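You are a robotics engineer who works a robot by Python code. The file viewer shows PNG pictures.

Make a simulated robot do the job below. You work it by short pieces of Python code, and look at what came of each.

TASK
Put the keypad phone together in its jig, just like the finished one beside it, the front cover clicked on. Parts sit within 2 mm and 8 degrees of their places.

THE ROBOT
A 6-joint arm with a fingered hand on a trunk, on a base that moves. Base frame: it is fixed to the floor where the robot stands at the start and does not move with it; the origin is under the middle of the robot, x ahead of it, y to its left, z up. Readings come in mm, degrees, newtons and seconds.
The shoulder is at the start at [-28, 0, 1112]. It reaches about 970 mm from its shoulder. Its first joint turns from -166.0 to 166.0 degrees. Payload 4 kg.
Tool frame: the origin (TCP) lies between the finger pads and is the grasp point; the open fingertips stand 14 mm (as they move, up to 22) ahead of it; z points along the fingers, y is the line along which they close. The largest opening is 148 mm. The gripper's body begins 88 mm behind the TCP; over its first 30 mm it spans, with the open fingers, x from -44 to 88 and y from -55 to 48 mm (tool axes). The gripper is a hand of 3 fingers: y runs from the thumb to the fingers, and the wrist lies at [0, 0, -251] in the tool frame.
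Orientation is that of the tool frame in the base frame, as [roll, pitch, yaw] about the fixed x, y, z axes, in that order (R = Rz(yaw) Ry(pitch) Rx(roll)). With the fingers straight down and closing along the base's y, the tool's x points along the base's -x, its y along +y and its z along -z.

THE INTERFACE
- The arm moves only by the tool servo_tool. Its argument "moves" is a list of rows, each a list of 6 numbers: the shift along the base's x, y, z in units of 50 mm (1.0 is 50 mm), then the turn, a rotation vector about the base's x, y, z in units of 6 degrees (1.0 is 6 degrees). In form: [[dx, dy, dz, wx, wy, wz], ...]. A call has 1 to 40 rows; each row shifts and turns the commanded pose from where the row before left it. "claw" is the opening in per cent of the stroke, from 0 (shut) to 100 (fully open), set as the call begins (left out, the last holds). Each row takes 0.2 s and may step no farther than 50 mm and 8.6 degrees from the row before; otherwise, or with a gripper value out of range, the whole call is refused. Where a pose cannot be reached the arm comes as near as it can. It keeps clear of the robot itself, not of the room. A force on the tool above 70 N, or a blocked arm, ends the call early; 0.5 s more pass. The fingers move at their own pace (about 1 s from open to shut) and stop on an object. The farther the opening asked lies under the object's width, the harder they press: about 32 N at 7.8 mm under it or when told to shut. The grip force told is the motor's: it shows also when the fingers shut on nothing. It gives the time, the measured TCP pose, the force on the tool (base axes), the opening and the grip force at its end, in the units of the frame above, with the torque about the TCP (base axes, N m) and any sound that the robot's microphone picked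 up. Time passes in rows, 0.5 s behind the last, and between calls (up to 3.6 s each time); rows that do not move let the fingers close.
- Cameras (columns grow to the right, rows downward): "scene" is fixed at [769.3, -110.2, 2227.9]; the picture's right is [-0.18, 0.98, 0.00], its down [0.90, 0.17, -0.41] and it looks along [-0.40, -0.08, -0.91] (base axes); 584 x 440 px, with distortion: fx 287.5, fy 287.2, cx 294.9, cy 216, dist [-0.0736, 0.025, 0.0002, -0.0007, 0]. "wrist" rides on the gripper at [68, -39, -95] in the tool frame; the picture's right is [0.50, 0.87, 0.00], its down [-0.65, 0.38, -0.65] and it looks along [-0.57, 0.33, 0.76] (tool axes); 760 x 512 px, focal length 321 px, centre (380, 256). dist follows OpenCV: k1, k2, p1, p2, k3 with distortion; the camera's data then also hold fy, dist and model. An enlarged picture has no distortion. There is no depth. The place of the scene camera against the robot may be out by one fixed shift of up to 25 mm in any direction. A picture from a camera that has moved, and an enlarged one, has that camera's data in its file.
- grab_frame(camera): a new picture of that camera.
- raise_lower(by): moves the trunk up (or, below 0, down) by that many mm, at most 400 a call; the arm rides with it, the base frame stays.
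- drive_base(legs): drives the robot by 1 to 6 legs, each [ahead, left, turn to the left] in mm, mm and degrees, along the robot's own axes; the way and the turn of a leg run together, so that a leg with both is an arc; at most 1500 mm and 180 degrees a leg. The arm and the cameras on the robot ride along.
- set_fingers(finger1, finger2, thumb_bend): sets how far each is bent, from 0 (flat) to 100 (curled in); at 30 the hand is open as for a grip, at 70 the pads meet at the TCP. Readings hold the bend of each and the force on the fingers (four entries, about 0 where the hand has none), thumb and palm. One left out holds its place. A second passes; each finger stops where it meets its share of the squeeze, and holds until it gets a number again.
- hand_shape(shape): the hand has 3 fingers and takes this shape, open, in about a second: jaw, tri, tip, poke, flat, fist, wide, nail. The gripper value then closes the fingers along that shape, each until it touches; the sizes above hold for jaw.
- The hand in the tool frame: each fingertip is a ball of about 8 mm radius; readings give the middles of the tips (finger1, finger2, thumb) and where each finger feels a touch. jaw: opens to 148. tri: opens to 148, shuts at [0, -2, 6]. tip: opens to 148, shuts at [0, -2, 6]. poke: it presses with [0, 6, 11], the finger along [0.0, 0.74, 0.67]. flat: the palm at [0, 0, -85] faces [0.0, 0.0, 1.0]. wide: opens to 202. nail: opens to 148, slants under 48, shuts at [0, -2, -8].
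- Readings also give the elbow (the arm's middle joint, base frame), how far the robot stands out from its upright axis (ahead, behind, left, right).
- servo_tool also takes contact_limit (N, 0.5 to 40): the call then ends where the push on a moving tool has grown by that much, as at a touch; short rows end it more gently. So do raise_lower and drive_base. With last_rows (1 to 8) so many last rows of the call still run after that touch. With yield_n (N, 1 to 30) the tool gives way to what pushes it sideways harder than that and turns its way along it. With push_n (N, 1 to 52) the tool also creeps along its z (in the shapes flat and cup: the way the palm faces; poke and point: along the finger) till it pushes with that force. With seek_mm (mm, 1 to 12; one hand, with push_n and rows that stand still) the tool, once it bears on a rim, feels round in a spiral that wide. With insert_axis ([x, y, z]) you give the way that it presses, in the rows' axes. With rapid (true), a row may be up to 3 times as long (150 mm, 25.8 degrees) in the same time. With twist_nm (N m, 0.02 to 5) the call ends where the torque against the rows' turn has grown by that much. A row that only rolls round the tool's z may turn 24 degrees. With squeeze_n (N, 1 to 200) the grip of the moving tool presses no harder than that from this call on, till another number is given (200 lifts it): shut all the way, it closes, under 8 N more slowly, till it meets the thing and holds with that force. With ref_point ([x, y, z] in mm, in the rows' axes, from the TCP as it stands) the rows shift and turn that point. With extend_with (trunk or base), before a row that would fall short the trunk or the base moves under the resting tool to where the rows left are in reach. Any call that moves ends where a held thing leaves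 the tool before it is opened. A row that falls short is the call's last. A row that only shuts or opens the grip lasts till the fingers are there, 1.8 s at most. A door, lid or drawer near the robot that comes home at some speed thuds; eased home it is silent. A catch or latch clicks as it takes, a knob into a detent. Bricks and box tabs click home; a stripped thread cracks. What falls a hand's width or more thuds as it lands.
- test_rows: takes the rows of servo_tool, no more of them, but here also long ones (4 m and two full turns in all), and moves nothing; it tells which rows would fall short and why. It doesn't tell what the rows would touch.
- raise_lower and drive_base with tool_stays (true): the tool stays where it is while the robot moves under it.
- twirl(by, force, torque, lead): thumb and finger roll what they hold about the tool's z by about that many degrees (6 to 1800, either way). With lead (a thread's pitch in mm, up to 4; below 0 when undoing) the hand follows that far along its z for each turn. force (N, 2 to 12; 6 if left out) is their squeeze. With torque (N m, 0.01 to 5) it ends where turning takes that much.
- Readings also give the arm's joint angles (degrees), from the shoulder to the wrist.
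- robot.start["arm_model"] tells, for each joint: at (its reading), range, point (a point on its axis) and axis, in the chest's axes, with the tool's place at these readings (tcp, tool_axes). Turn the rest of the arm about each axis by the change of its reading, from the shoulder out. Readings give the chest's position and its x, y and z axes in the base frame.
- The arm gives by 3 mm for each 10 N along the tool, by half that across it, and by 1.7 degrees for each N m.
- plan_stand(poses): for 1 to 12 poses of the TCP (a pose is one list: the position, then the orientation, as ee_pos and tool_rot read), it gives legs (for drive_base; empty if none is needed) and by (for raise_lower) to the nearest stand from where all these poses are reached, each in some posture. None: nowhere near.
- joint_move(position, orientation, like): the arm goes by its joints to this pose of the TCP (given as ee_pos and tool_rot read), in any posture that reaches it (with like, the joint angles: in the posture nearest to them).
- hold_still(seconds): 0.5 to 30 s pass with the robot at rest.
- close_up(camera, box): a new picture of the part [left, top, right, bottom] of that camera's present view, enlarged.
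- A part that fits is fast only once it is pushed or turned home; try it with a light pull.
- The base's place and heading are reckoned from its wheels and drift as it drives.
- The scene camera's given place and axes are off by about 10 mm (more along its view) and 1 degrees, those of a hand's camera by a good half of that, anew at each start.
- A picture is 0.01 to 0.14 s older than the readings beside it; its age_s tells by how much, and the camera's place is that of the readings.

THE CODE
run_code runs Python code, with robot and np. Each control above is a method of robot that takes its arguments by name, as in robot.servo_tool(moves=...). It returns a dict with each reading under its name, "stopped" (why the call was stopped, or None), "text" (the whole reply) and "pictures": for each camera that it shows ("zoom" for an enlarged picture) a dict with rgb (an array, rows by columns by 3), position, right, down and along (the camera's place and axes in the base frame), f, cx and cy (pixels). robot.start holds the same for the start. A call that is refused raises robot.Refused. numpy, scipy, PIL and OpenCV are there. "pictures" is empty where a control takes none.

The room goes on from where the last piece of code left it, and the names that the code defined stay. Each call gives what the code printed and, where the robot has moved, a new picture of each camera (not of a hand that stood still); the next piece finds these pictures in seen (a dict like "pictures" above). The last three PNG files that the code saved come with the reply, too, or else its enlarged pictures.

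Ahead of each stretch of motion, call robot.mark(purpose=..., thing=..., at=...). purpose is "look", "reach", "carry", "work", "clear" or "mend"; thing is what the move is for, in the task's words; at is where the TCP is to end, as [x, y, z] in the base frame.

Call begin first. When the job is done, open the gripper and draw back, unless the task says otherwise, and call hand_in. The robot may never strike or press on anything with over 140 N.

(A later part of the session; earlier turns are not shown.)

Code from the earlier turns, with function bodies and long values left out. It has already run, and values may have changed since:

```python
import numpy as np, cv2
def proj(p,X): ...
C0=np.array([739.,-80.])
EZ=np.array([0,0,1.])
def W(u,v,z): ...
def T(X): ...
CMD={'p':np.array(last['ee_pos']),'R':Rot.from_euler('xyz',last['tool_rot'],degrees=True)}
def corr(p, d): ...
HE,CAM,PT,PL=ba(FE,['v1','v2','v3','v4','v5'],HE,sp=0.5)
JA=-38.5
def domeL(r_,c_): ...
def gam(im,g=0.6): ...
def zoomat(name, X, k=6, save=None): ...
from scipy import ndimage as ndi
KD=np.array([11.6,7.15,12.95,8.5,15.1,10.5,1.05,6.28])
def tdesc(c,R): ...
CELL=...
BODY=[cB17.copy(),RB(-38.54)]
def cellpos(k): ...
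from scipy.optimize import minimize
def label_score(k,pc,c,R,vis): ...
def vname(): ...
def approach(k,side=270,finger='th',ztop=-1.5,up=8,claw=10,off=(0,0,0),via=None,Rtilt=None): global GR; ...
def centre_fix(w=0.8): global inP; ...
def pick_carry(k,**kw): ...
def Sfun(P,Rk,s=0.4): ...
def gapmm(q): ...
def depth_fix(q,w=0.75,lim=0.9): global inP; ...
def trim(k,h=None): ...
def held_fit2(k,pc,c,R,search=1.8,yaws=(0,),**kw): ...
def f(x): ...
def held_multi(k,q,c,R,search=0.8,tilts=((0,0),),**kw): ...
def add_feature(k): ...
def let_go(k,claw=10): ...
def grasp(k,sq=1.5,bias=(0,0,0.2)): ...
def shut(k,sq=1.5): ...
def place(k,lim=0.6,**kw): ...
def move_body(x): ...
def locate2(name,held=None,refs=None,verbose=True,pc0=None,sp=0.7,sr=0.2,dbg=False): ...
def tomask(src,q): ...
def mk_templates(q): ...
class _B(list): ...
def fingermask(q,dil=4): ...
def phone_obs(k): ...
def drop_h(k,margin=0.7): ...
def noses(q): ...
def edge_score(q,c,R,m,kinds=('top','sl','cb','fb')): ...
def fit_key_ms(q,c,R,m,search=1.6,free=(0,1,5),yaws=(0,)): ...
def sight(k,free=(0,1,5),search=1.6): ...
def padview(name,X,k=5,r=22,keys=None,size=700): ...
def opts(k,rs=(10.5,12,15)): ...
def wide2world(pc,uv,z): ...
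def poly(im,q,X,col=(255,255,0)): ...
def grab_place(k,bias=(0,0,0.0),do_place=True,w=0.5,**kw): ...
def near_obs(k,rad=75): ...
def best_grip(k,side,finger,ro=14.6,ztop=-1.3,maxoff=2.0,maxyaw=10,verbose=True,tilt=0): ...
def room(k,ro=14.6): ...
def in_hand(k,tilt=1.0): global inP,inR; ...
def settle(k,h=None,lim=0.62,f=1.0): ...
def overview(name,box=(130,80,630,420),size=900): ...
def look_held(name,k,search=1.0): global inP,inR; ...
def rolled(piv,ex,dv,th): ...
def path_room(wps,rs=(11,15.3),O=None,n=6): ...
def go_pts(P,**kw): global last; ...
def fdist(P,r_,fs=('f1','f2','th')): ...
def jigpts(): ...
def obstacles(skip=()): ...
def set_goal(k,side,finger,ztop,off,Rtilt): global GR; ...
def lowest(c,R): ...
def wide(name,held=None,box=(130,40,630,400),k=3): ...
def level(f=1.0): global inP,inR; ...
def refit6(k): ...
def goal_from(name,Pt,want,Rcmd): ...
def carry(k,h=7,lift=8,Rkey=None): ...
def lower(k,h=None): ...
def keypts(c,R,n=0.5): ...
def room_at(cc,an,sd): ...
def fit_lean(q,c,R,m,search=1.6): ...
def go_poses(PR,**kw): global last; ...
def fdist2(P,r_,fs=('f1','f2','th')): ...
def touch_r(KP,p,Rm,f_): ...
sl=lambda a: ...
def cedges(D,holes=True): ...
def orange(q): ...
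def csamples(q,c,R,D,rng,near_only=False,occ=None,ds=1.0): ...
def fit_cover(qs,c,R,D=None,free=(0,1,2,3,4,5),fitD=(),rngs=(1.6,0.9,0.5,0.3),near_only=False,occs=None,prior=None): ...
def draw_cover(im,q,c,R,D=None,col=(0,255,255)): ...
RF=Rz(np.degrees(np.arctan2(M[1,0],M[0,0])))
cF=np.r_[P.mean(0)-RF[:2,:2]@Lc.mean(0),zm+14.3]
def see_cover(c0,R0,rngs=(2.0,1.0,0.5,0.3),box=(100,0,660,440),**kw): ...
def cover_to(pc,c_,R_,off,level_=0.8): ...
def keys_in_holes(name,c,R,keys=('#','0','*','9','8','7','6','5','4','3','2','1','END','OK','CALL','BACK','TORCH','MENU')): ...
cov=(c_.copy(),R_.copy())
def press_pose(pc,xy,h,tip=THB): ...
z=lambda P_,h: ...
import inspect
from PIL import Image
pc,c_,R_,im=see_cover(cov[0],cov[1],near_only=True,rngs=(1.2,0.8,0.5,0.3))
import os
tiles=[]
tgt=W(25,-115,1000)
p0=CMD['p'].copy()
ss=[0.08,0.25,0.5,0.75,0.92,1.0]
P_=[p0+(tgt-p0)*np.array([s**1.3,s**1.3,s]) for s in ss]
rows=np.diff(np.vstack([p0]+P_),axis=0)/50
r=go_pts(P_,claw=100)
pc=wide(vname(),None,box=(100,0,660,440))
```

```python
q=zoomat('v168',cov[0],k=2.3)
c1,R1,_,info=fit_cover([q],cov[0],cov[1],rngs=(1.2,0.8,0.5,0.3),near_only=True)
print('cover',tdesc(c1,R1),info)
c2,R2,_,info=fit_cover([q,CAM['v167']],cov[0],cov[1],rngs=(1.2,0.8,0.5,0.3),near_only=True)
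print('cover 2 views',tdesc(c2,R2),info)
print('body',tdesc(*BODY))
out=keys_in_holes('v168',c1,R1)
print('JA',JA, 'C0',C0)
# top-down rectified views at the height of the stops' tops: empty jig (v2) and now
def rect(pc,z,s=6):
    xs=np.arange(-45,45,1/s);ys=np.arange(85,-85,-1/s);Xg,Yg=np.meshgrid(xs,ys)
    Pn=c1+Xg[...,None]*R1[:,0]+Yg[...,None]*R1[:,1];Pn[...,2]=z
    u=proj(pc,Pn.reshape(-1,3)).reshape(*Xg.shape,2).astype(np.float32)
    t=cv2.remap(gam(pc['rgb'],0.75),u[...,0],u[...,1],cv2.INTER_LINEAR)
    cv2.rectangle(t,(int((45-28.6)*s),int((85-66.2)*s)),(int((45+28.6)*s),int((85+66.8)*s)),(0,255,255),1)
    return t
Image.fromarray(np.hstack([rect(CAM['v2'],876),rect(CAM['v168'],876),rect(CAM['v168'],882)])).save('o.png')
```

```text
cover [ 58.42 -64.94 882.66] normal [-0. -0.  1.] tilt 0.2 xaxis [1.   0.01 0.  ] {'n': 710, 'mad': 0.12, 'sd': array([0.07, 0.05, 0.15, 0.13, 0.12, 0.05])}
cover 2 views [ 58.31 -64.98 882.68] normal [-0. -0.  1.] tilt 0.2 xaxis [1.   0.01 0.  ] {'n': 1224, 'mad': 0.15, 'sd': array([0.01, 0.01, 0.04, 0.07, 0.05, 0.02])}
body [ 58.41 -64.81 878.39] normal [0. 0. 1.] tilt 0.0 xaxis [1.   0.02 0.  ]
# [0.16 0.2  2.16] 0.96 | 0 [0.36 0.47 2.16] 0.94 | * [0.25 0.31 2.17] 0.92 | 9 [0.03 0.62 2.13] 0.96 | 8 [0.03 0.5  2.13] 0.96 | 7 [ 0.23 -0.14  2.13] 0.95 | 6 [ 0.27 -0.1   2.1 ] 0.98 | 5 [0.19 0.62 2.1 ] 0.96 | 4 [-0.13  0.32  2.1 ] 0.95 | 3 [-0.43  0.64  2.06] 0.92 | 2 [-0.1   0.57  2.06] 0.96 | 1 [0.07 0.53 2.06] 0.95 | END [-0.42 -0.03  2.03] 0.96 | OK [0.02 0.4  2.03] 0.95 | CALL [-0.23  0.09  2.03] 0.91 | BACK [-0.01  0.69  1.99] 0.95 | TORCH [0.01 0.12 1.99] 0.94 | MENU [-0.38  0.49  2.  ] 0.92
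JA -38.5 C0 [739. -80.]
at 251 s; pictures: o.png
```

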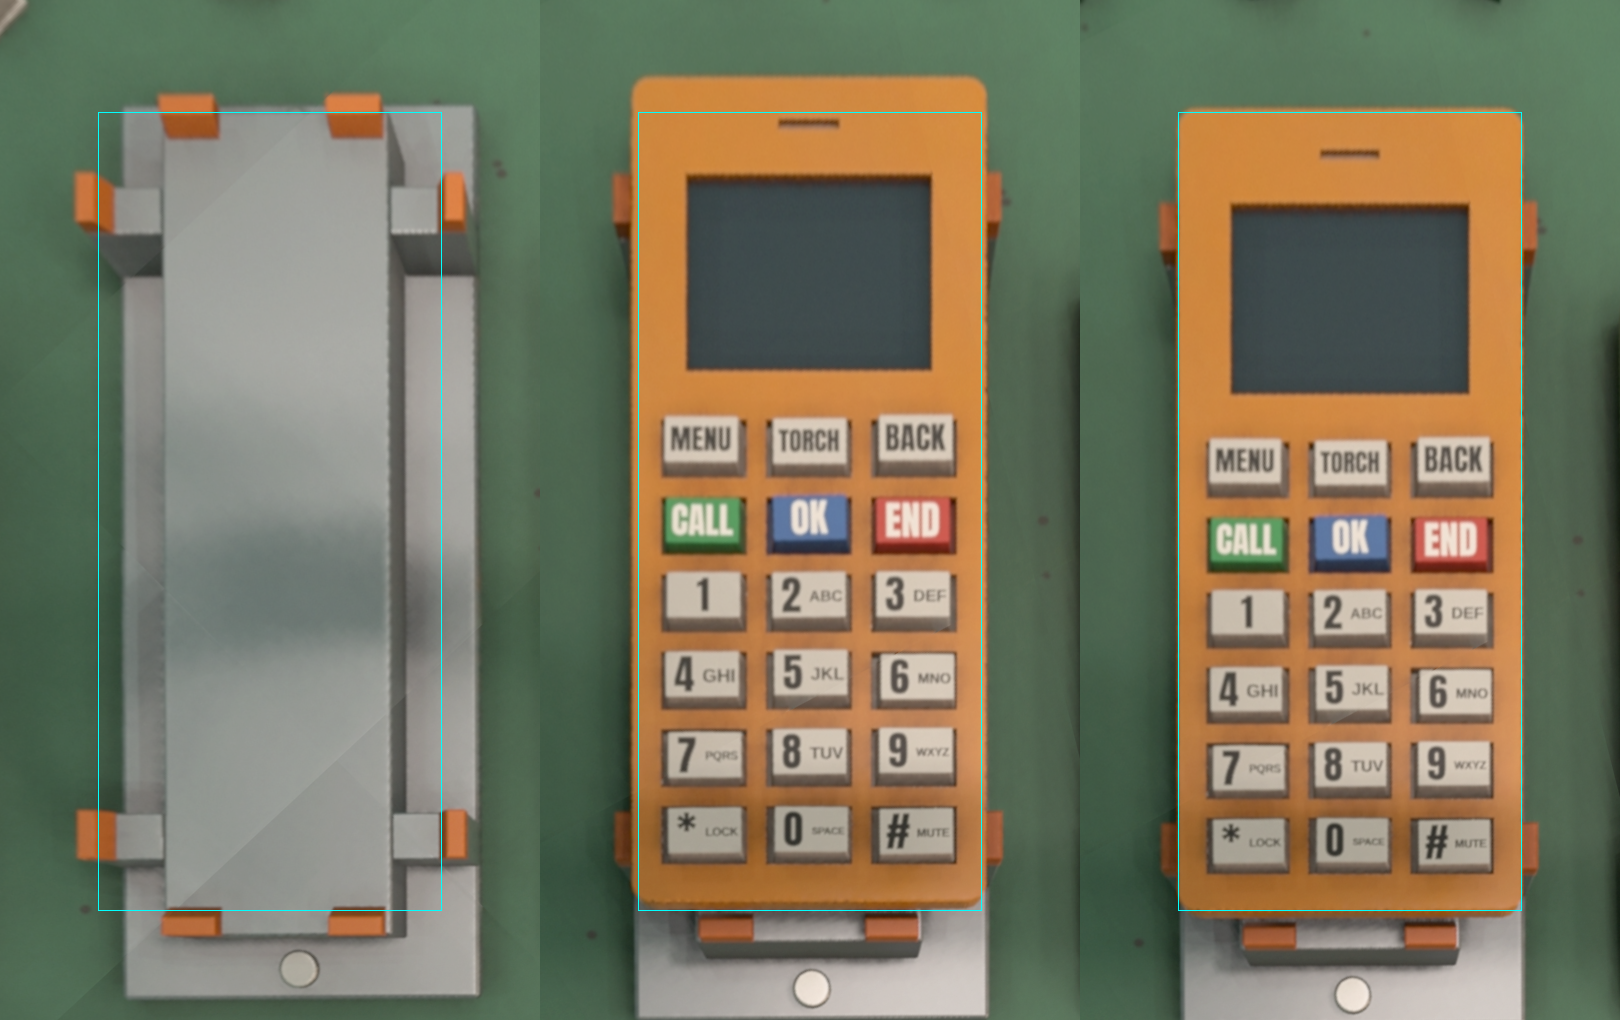

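```python
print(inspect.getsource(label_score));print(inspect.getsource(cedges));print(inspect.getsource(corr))
KK=('#','0','*','9','8','7','6','5','4','3','2','1','END','OK','CALL','BACK','TORCH','MENU')
def labels(pc):
    a=pc['rgb'].astype(np.float32);mk=ndi.binary_dilation((a[...,0]-a[...,2]>45)&(a[...,1]-a[...,2]>18)&(a[...,0]>a[...,1]*1.25),iterations=2)
    vis=cv2.GaussianBlur((~mk).astype(np.float32),(0,0),1.5);o={}
    for kk in KK:
        u=proj(pc,cellpos(kk)+6.28*EZ)
        if not(50<u[0]<a.shape[1]-50 and 45<u[1]<a.shape[0]-45): continue
        f=lambda x:-label_score(kk,pc,cellpos(kk)+BODY[1]@[x[0],x[1],0],BODY[1],vis)
        x0=min(((dx,dy) for dx in np.arange(-1.2,1.21,0.3) for dy in np.arange(-1.2,1.21,0.3)),key=f)
        s=minimize(f,x0,method='Nelder-Mead',options=dict(xatol=0.005,fatol=1e-4,initial_simplex=np.array(x0)+np.r_[np.zeros((1,2)),np.eye(2)*0.1]))
        if -s.fun>0.88: o[kk]=cellpos(kk)+BODY[1]@[s.x[0],s.x[1],KD[7]]
    return o
LB={n:labels(CAM[n]) for n in ('v164','v165','v166','v167','v168')}
for n in LB:
    ks=[k for k in LB[n] if k in LB['v168']]
    A_=np.array([LB[n][k] for k in ks]);B__=np.array([LB['v168'][k] for k in ks])
    a0,b0=A_-A_.mean(0),B__-B__.mean(0);sc=(a0*b0).sum()/(b0*b0).sum()
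    pc=CAM[n];dist=pc['position'][2]-884.7
    c1_,R1_,D1,info=fit_cover([pc],cov[0],cov[1],rngs=(1.2,0.8,0.5,0.3),near_only=True,fitD=('hw','hh','ww','wh','ow','oh'),free=(0,1,2,5))
    print(n,len(ks),'scale vs v168',round(sc,4),'-> key plane dz',round((1-1/sc)*dist,2),'shift',T(A_.mean(0))-T(B__.mean(0)),'rms',np.round(np.sqrt(((a0-sc*b0)**2).sum(1).mean()),3),'| cover',T(c1_),{k:round(v,2) for k,v in D1.items()})
Image.fromarray(im).resize((200,157)).save('o.png')
```

```text
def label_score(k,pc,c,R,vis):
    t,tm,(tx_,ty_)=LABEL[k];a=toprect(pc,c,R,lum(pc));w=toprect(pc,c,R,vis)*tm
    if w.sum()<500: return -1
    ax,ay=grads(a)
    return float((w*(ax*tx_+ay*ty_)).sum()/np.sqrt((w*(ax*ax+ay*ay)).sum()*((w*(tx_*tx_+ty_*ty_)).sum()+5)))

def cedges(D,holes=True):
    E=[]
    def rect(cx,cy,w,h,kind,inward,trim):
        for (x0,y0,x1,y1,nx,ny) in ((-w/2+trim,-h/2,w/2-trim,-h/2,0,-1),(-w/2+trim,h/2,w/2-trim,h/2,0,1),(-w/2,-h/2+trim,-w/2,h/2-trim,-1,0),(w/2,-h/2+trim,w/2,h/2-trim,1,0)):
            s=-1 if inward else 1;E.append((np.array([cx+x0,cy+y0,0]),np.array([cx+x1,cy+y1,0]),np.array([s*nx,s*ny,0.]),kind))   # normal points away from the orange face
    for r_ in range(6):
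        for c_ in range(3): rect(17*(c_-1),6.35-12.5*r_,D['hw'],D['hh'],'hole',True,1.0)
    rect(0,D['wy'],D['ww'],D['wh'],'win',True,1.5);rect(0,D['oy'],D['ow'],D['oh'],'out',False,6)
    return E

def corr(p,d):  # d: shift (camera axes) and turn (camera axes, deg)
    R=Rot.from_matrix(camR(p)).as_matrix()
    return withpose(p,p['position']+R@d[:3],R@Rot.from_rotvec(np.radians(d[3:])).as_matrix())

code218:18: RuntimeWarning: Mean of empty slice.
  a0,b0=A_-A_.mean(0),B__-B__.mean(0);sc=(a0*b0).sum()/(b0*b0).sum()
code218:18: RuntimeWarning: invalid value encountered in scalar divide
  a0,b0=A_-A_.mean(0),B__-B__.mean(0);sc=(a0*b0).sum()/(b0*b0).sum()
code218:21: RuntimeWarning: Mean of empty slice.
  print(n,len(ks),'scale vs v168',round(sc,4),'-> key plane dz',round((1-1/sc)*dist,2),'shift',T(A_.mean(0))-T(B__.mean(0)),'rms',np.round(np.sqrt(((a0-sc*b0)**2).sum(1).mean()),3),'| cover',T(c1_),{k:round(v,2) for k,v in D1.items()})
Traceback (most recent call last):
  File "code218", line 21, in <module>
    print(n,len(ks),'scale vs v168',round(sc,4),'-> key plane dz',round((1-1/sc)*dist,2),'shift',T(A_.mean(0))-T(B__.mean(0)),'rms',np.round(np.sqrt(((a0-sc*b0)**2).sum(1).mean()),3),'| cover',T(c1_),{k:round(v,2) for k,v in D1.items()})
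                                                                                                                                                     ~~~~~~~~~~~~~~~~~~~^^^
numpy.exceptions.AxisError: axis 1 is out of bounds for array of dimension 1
at 251 s; pictures: none, as the robot has not moved
```

```python
print({n:len(v) for n,v in LB.items()})
def labels(pc,thr=0.6):
    pc={k:v for k,v in pc.items() if not k.startswith('_')}
    a=pc['rgb'].astype(np.float32);mk=ndi.binary_dilation((a[...,0]-a[...,2]>45)&(a[...,1]-a[...,2]>18)&(a[...,0]>a[...,1]*1.25),iterations=2)
    vis=cv2.GaussianBlur((~mk).astype(np.float32),(0,0),1.5);o={};sc_=[]
    for kk in KK:
        u=proj(pc,cellpos(kk)+6.28*EZ)
        if not(50<u[0]<a.shape[1]-50 and 45<u[1]<a.shape[0]-45): continue
        f=lambda x:-label_score(kk,pc,cellpos(kk)+BODY[1]@[x[0],x[1],0],BODY[1],vis)
        x0=min(((dx,dy) for dx in np.arange(-1.2,1.21,0.3) for dy in np.arange(-1.2,1.21,0.3)),key=f)
        s=minimize(f,x0,method='Nelder-Mead',options=dict(xatol=0.005,fatol=1e-4,initial_simplex=np.array(x0)+np.r_[np.zeros((1,2)),np.eye(2)*0.1]))
        sc_.append(round(-s.fun,2))
        if -s.fun>thr: o[kk]=cellpos(kk)+BODY[1]@[s.x[0],s.x[1],KD[7]]
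    print(sc_)
    return o
LB={n:labels(CAM[n],0.75) for n in ('v164','v165','v166','v167','v168')}
for n in LB:
    ks=[k for k in LB[n] if k in LB['v168']]
    if len(ks)<4: print(n,'few');continue
    A_=np.array([LB[n][k] for k in ks]);B__=np.array([LB['v168'][k] for k in ks])
    a0,b0=A_-A_.mean(0),B__-B__.mean(0);sc=(a0*b0).sum()/(b0*b0).sum()
    pc=CAM[n];dist=pc['position'][2]-884.7
    c1_,R1_,D1,info=fit_cover([pc],cov[0],cov[1],rngs=(1.2,0.8,0.5,0.3),near_only=True,fitD=('hw','hh','ww','wh','ow','oh'),free=(0,1,2,5))
    print(n,len(ks),'scale vs v168',round(sc,4),'-> key plane dz',round((1-1/sc)*dist,2),'shift',T(A_.mean(0))-T(B__.mean(0)),'rms',np.round(np.sqrt(((a0-sc*b0)**2).sum(1).mean()),3),'| cover',T(c1_),{k:round(float(v),2) for k,v in D1.items()})
Image.fromarray(im).resize((200,157)).save('o.png')
```

```text
{'v164': 11, 'v165': 11, 'v166': 11, 'v167': 10, 'v168': 0}
[0.98, 0.94, 0.92, 0.95, 0.94, 0.89, 0.97, 0.92, 0.87, 0.87, 0.96, 0.83, 0.93, 0.92, 0.84, 0.85, 0.85, 0.79]
[0.51, 0.99, 0.98, 0.94, 0.93, 0.97, 0.97, 0.96, 0.92, 0.93, 0.93, 0.88]
[0.45, 0.99, 0.98, 0.93, 0.92, 0.97, 0.97, 0.96, 0.93, 0.92, 0.94, 0.89]
[0.97, 0.96, 0.92, 0.96, 0.94, 0.96, 0.95, 0.89, 0.9, 0.9, 0.84]
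[0.71, 0.67, 0.69, 0.71, 0.68, 0.65, 0.73, 0.68, 0.65, 0.64, 0.84, 0.72, 0.74, 0.74, 0.68, 0.78, 0.79, 0.7]
v164 few
v165 few
v166 few
v167 few
v168 few
at 251 s; pictures: o.png
```

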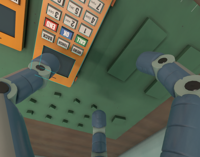

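```python
qk=zoomat('v168',cov[0]+cov[1]@[0,-25,0],k=3.2)
LB['v168']=labels(qk,0.7);VV={n:CAM[n] for n in LB};VV['v168']=qk
for n in LB:
    ks=[k for k in LB[n] if k in LB['v164']]
    if len(ks)<4: print(n,'few');continue
    A_=np.array([LB[n][k] for k in ks]);B__=np.array([LB['v164'][k] for k in ks])
    a0,b0=A_-A_.mean(0),B__-B__.mean(0);sc=(a0*b0).sum()/(b0*b0).sum()
    pc=VV[n];dist=pc['position'][2]-884.7
    c1_,R1_,D1,info=fit_cover([pc],cov[0],cov[1],rngs=(1.2,0.8,0.5,0.3),near_only=True,fitD=('hw','hh','ww','wh','ow','oh'),free=(0,1,2,5))
    dz=(1-1/sc)*dist
    print(n,len(ks),'scale',round(sc,4),'key plane dz',round(dz,2),'rms',np.round(np.sqrt(((a0-sc*b0)**2).sum(1).mean()),3),'| cover',T(c1_),'keys above cover',round(884.67+dz-c1_[2],2),{k:round(float(v),2) for k,v in D1.items()})
Image.fromarray(gam(qk['rgb'],0.8)).save('o.png')
```

```text
[0.74, 0.7, 0.74, 0.74, 0.71, 0.67, 0.76, 0.71, 0.68, 0.68, 0.86, 0.74, 0.77, 0.77, 0.71, 0.8, 0.82, 0.73]
v164 18 scale 1.0 key plane dz 0.0 rms 0.0 | cover [ 58.37 -64.78 882.01] keys above cover 2.66 {'hw': 13.71, 'hh': 9.28, 'ww': 39.52, 'wh': 31.55, 'wy': 34.72, 'ow': 57.19, 'oh': 133.11, 'oy': -0.29}
v165 11 scale 0.9989 key plane dz -0.12 rms 0.013 | cover [ 58.63 -64.74 881.98] keys above cover 2.57 {'hw': 13.93, 'hh': 9.51, 'ww': 39.77, 'wh': 31.77, 'wy': 34.72, 'ow': 57.22, 'oh': 132.94, 'oy': -0.29}
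v166 11 scale 0.9958 key plane dz -0.45 rms 0.061 | cover [ 58.59 -64.44 882.06] keys above cover 2.17 {'hw': 13.87, 'hh': 9.47, 'ww': 39.77, 'wh': 31.72, 'wy': 34.72, 'ow': 57.2, 'oh': 132.81, 'oy': -0.29}
v167 11 scale 0.9977 key plane dz -0.31 rms 0.068 | cover [ 58.37 -64.87 882.47] keys above cover 1.89 {'hw': 13.93, 'hh': 9.38, 'ww': 39.69, 'wh': 31.64, 'wy': 34.72, 'ow': 57.26, 'oh': 132.88, 'oy': -0.29}
v168 15 scale 0.9985 key plane dz -0.32 rms 0.068 | cover [ 58.33 -64.85 882.4 ] keys above cover 1.95 {'hw': 13.93, 'hh': 9.21, 'ww': 39.59, 'wh': 31.42, 'wy': 34.72, 'ow': 57.45, 'oh': 133.27, 'oy': -0.29}
at 251 s; pictures: o.png
```

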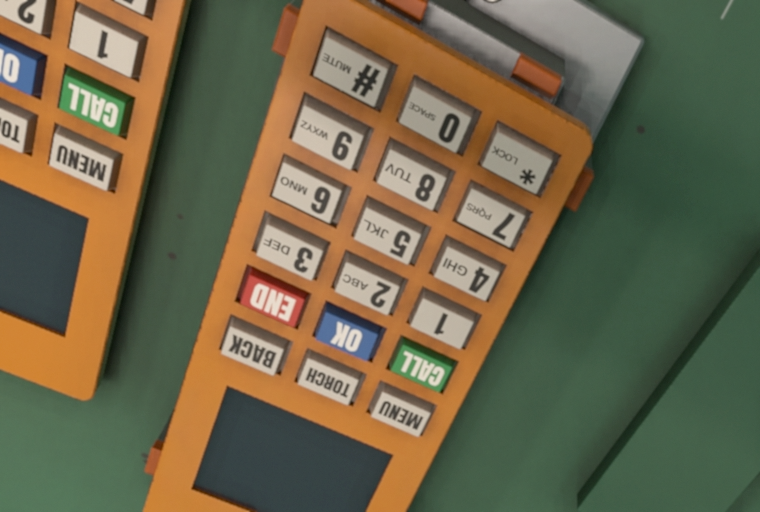

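```python
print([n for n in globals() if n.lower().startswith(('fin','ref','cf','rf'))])
try: print(T(cf),tdesc(cf,RF))
except Exception as e: print(e)
qf=zoomat('v168',W(138,-85,862),k=2.6)
best=None
for z0 in (860,861.5,863):
  for du in (-1.5,0,1.5):
    for dv in (-1.5,0,1.5):
        try:
            c3,R3,_,info=fit_cover([qf],W(138+du,-77+dv,z0),RF,rngs=(2.0,1.2,0.6,0.3),near_only=True)
            if best is None or info['n']/(info['mad']+0.1)>best[0]: best=(info['n']/(info['mad']+0.1),c3,R3,info)
        except Exception as e: pass
_,c3,R3,info=best;print(tdesc(c3,R3),info)
imf=gam(qf['rgb'],0.8).copy();draw_cover(imf,qf,c3,R3);Image.fromarray(imf).save('o.png')
```

```text
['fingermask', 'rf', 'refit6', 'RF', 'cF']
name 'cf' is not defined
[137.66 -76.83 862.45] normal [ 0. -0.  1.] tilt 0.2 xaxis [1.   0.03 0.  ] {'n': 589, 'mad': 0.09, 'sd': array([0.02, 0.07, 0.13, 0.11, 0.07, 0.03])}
at 251 s; pictures: o.png
```

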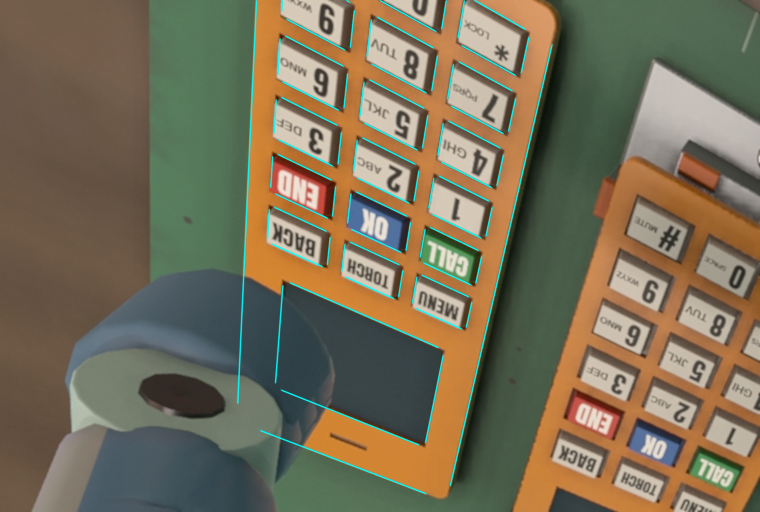

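```python
print('earlier fit of finished cover',T(cF))
res=[]
for kk in KK:
    Xh=c3+R3@domeL(*CELL[kk])
    u=proj(qf,Xh)
    if u[1]<25: continue
    qq=zoomat('v168',Xh+2*EZ,k=10)
    a=qq['rgb'].astype(np.float32);mk=ndi.binary_dilation((a[...,0]-a[...,2]>45)&(a[...,1]-a[...,2]>18)&(a[...,0]>a[...,1]*1.25),iterations=3)
    vis=cv2.GaussianBlur((~mk).astype(np.float32),(0,0),2)
    base=Xh+(2.5-KD[7])*R3[:,2]
    f=lambda x:-label_score(kk,qq,base+R3@[x[0],x[1],0],R3,vis)
    x0=min(((dx,dy) for dx in np.arange(-1.2,1.21,0.3) for dy in np.arange(-1.2,1.21,0.3)),key=f)
    s=minimize(f,x0,method='Nelder-Mead',options=dict(xatol=0.005,fatol=1e-4,initial_simplex=np.array(x0)+np.r_[np.zeros((1,2)),np.eye(2)*0.1]))
    d=R3.T@(Xh-qq['position']);tn=d[:2]/-d[2]
    res.append((s.x,tn));print(kk,round(-s.fun,2),s.x.round(2),tn.round(2),'h~',round(2.5+(s.x@tn)/(tn@tn),2))
def rect2(pc,c,R,s=14):
    xs=np.arange(-30,30,1/s);ys=np.arange(68,-16,-1/s);Xg,Yg=np.meshgrid(xs,ys)
    Pn=c+Xg[...,None]*R[:,0]+Yg[...,None]*R[:,1]
    u=proj(pc,Pn.reshape(-1,3)).reshape(*Xg.shape,2).astype(np.float32)
    return cv2.remap(gam(pc['rgb'],0.55),u[...,0],u[...,1],cv2.INTER_CUBIC)
qa=zoomat('v168',c1+R1@[0,26,0],k=3.8);qb=zoomat('v168',c3+R3@[0,26,0],k=3.4)
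Image.fromarray(np.hstack([rect2(qa,c1,R1),rect2(qb,c3,R3)])).save('o.png')
```

```text
earlier fit of finished cover [137.89 -76.73 864.95]
* 0.97 [0.07 0.11] [0.25 0.21] h~ 2.87
8 0.99 [0.03 0.17] [0.33 0.26] h~ 2.82
7 0.99 [0.04 0.09] [0.25 0.26] h~ 2.77
6 0.98 [0.04 0.11] [0.4  0.31] h~ 2.69
5 0.98 [0.03 0.12] [0.33 0.31] h~ 2.74
4 0.97 [0.09 0.09] [0.25 0.31] h~ 2.82
3 0.94 [0.03 0.1 ] [0.4  0.37] h~ 2.68
2 0.94 [-0.    0.11] [0.33 0.37] h~ 2.67
1 0.98 [0.07 0.08] [0.25 0.37] h~ 2.74
END 0.98 [0.04 0.07] [0.4  0.42] h~ 2.63
OK 0.98 [0.01 0.09] [0.33 0.42] h~ 2.65
CALL 0.95 [-0.08  0.21] [0.25 0.42] h~ 2.78
BACK 0.95 [0.01 0.07] [0.4  0.48] h~ 2.59
TORCH 0.96 [0.01 0.04] [0.33 0.48] h~ 2.56
MENU 0.95 [0.01 0.11] [0.25 0.48] h~ 2.68
at 251 s; pictures: o.png
```

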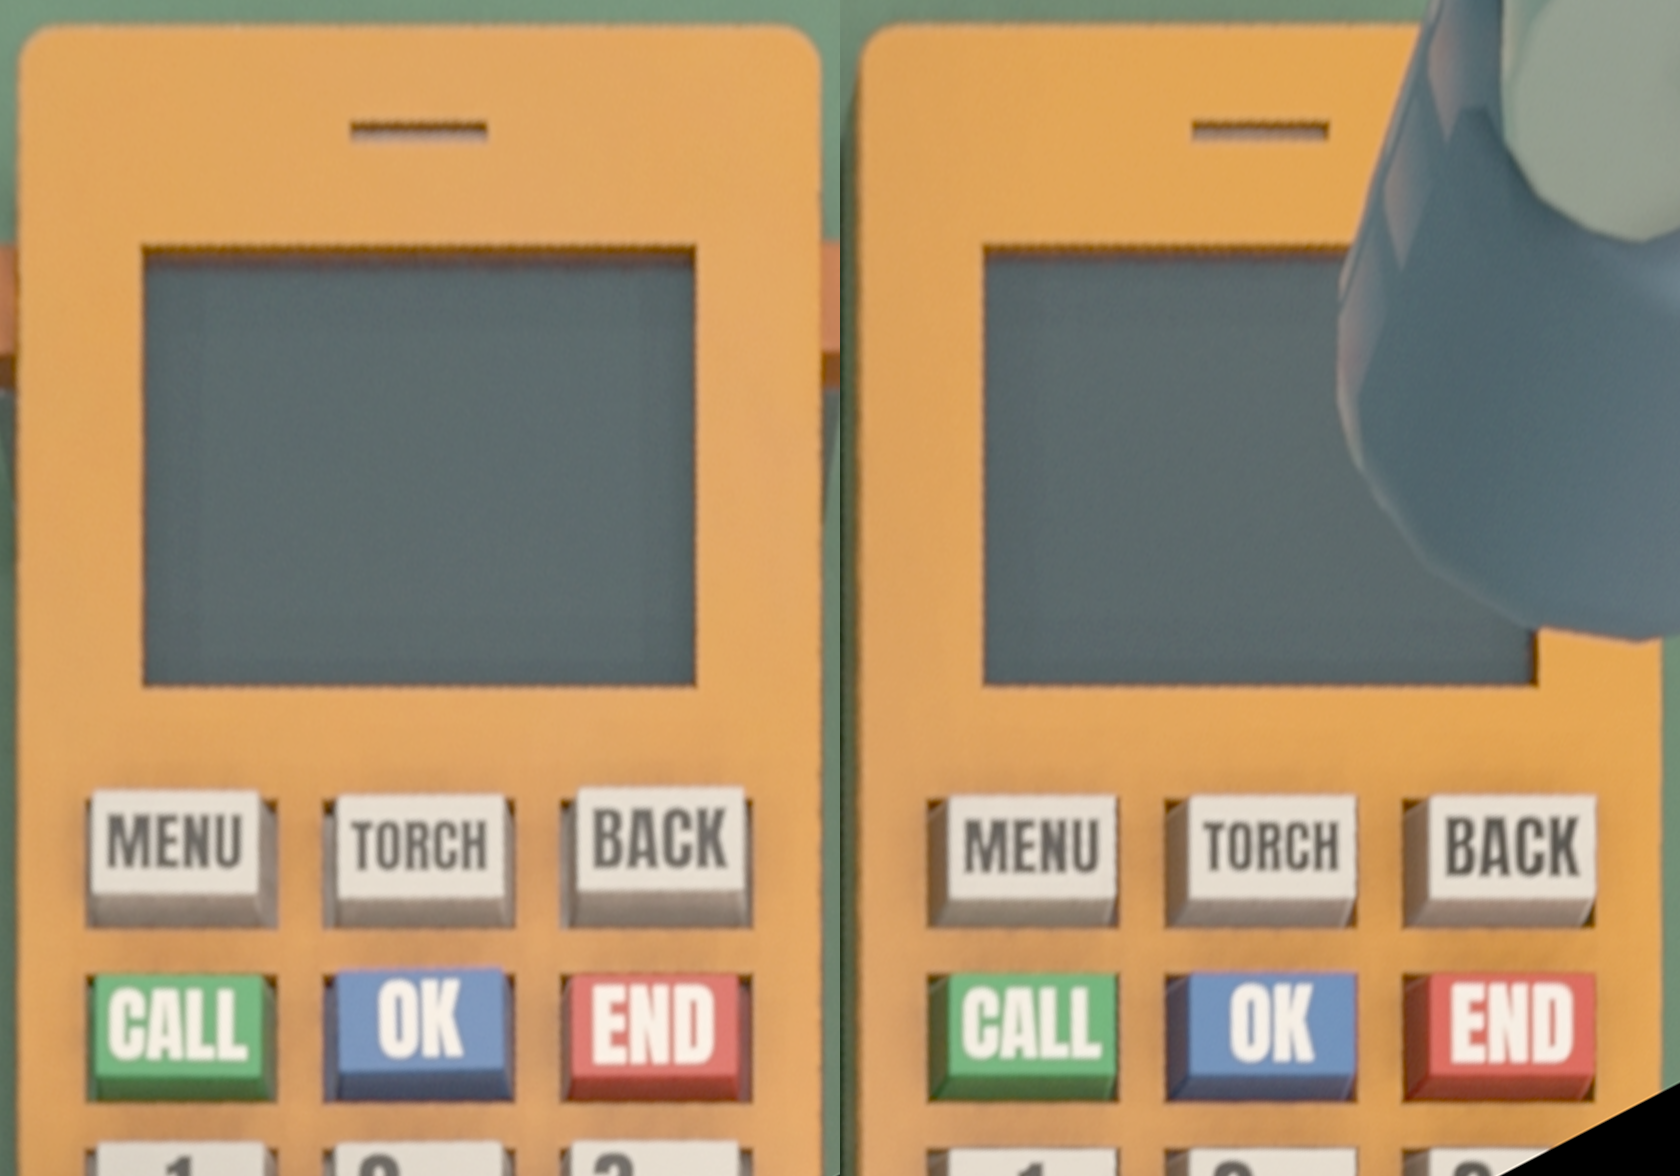

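Request:
hand_in()

```text
Handed in.
```

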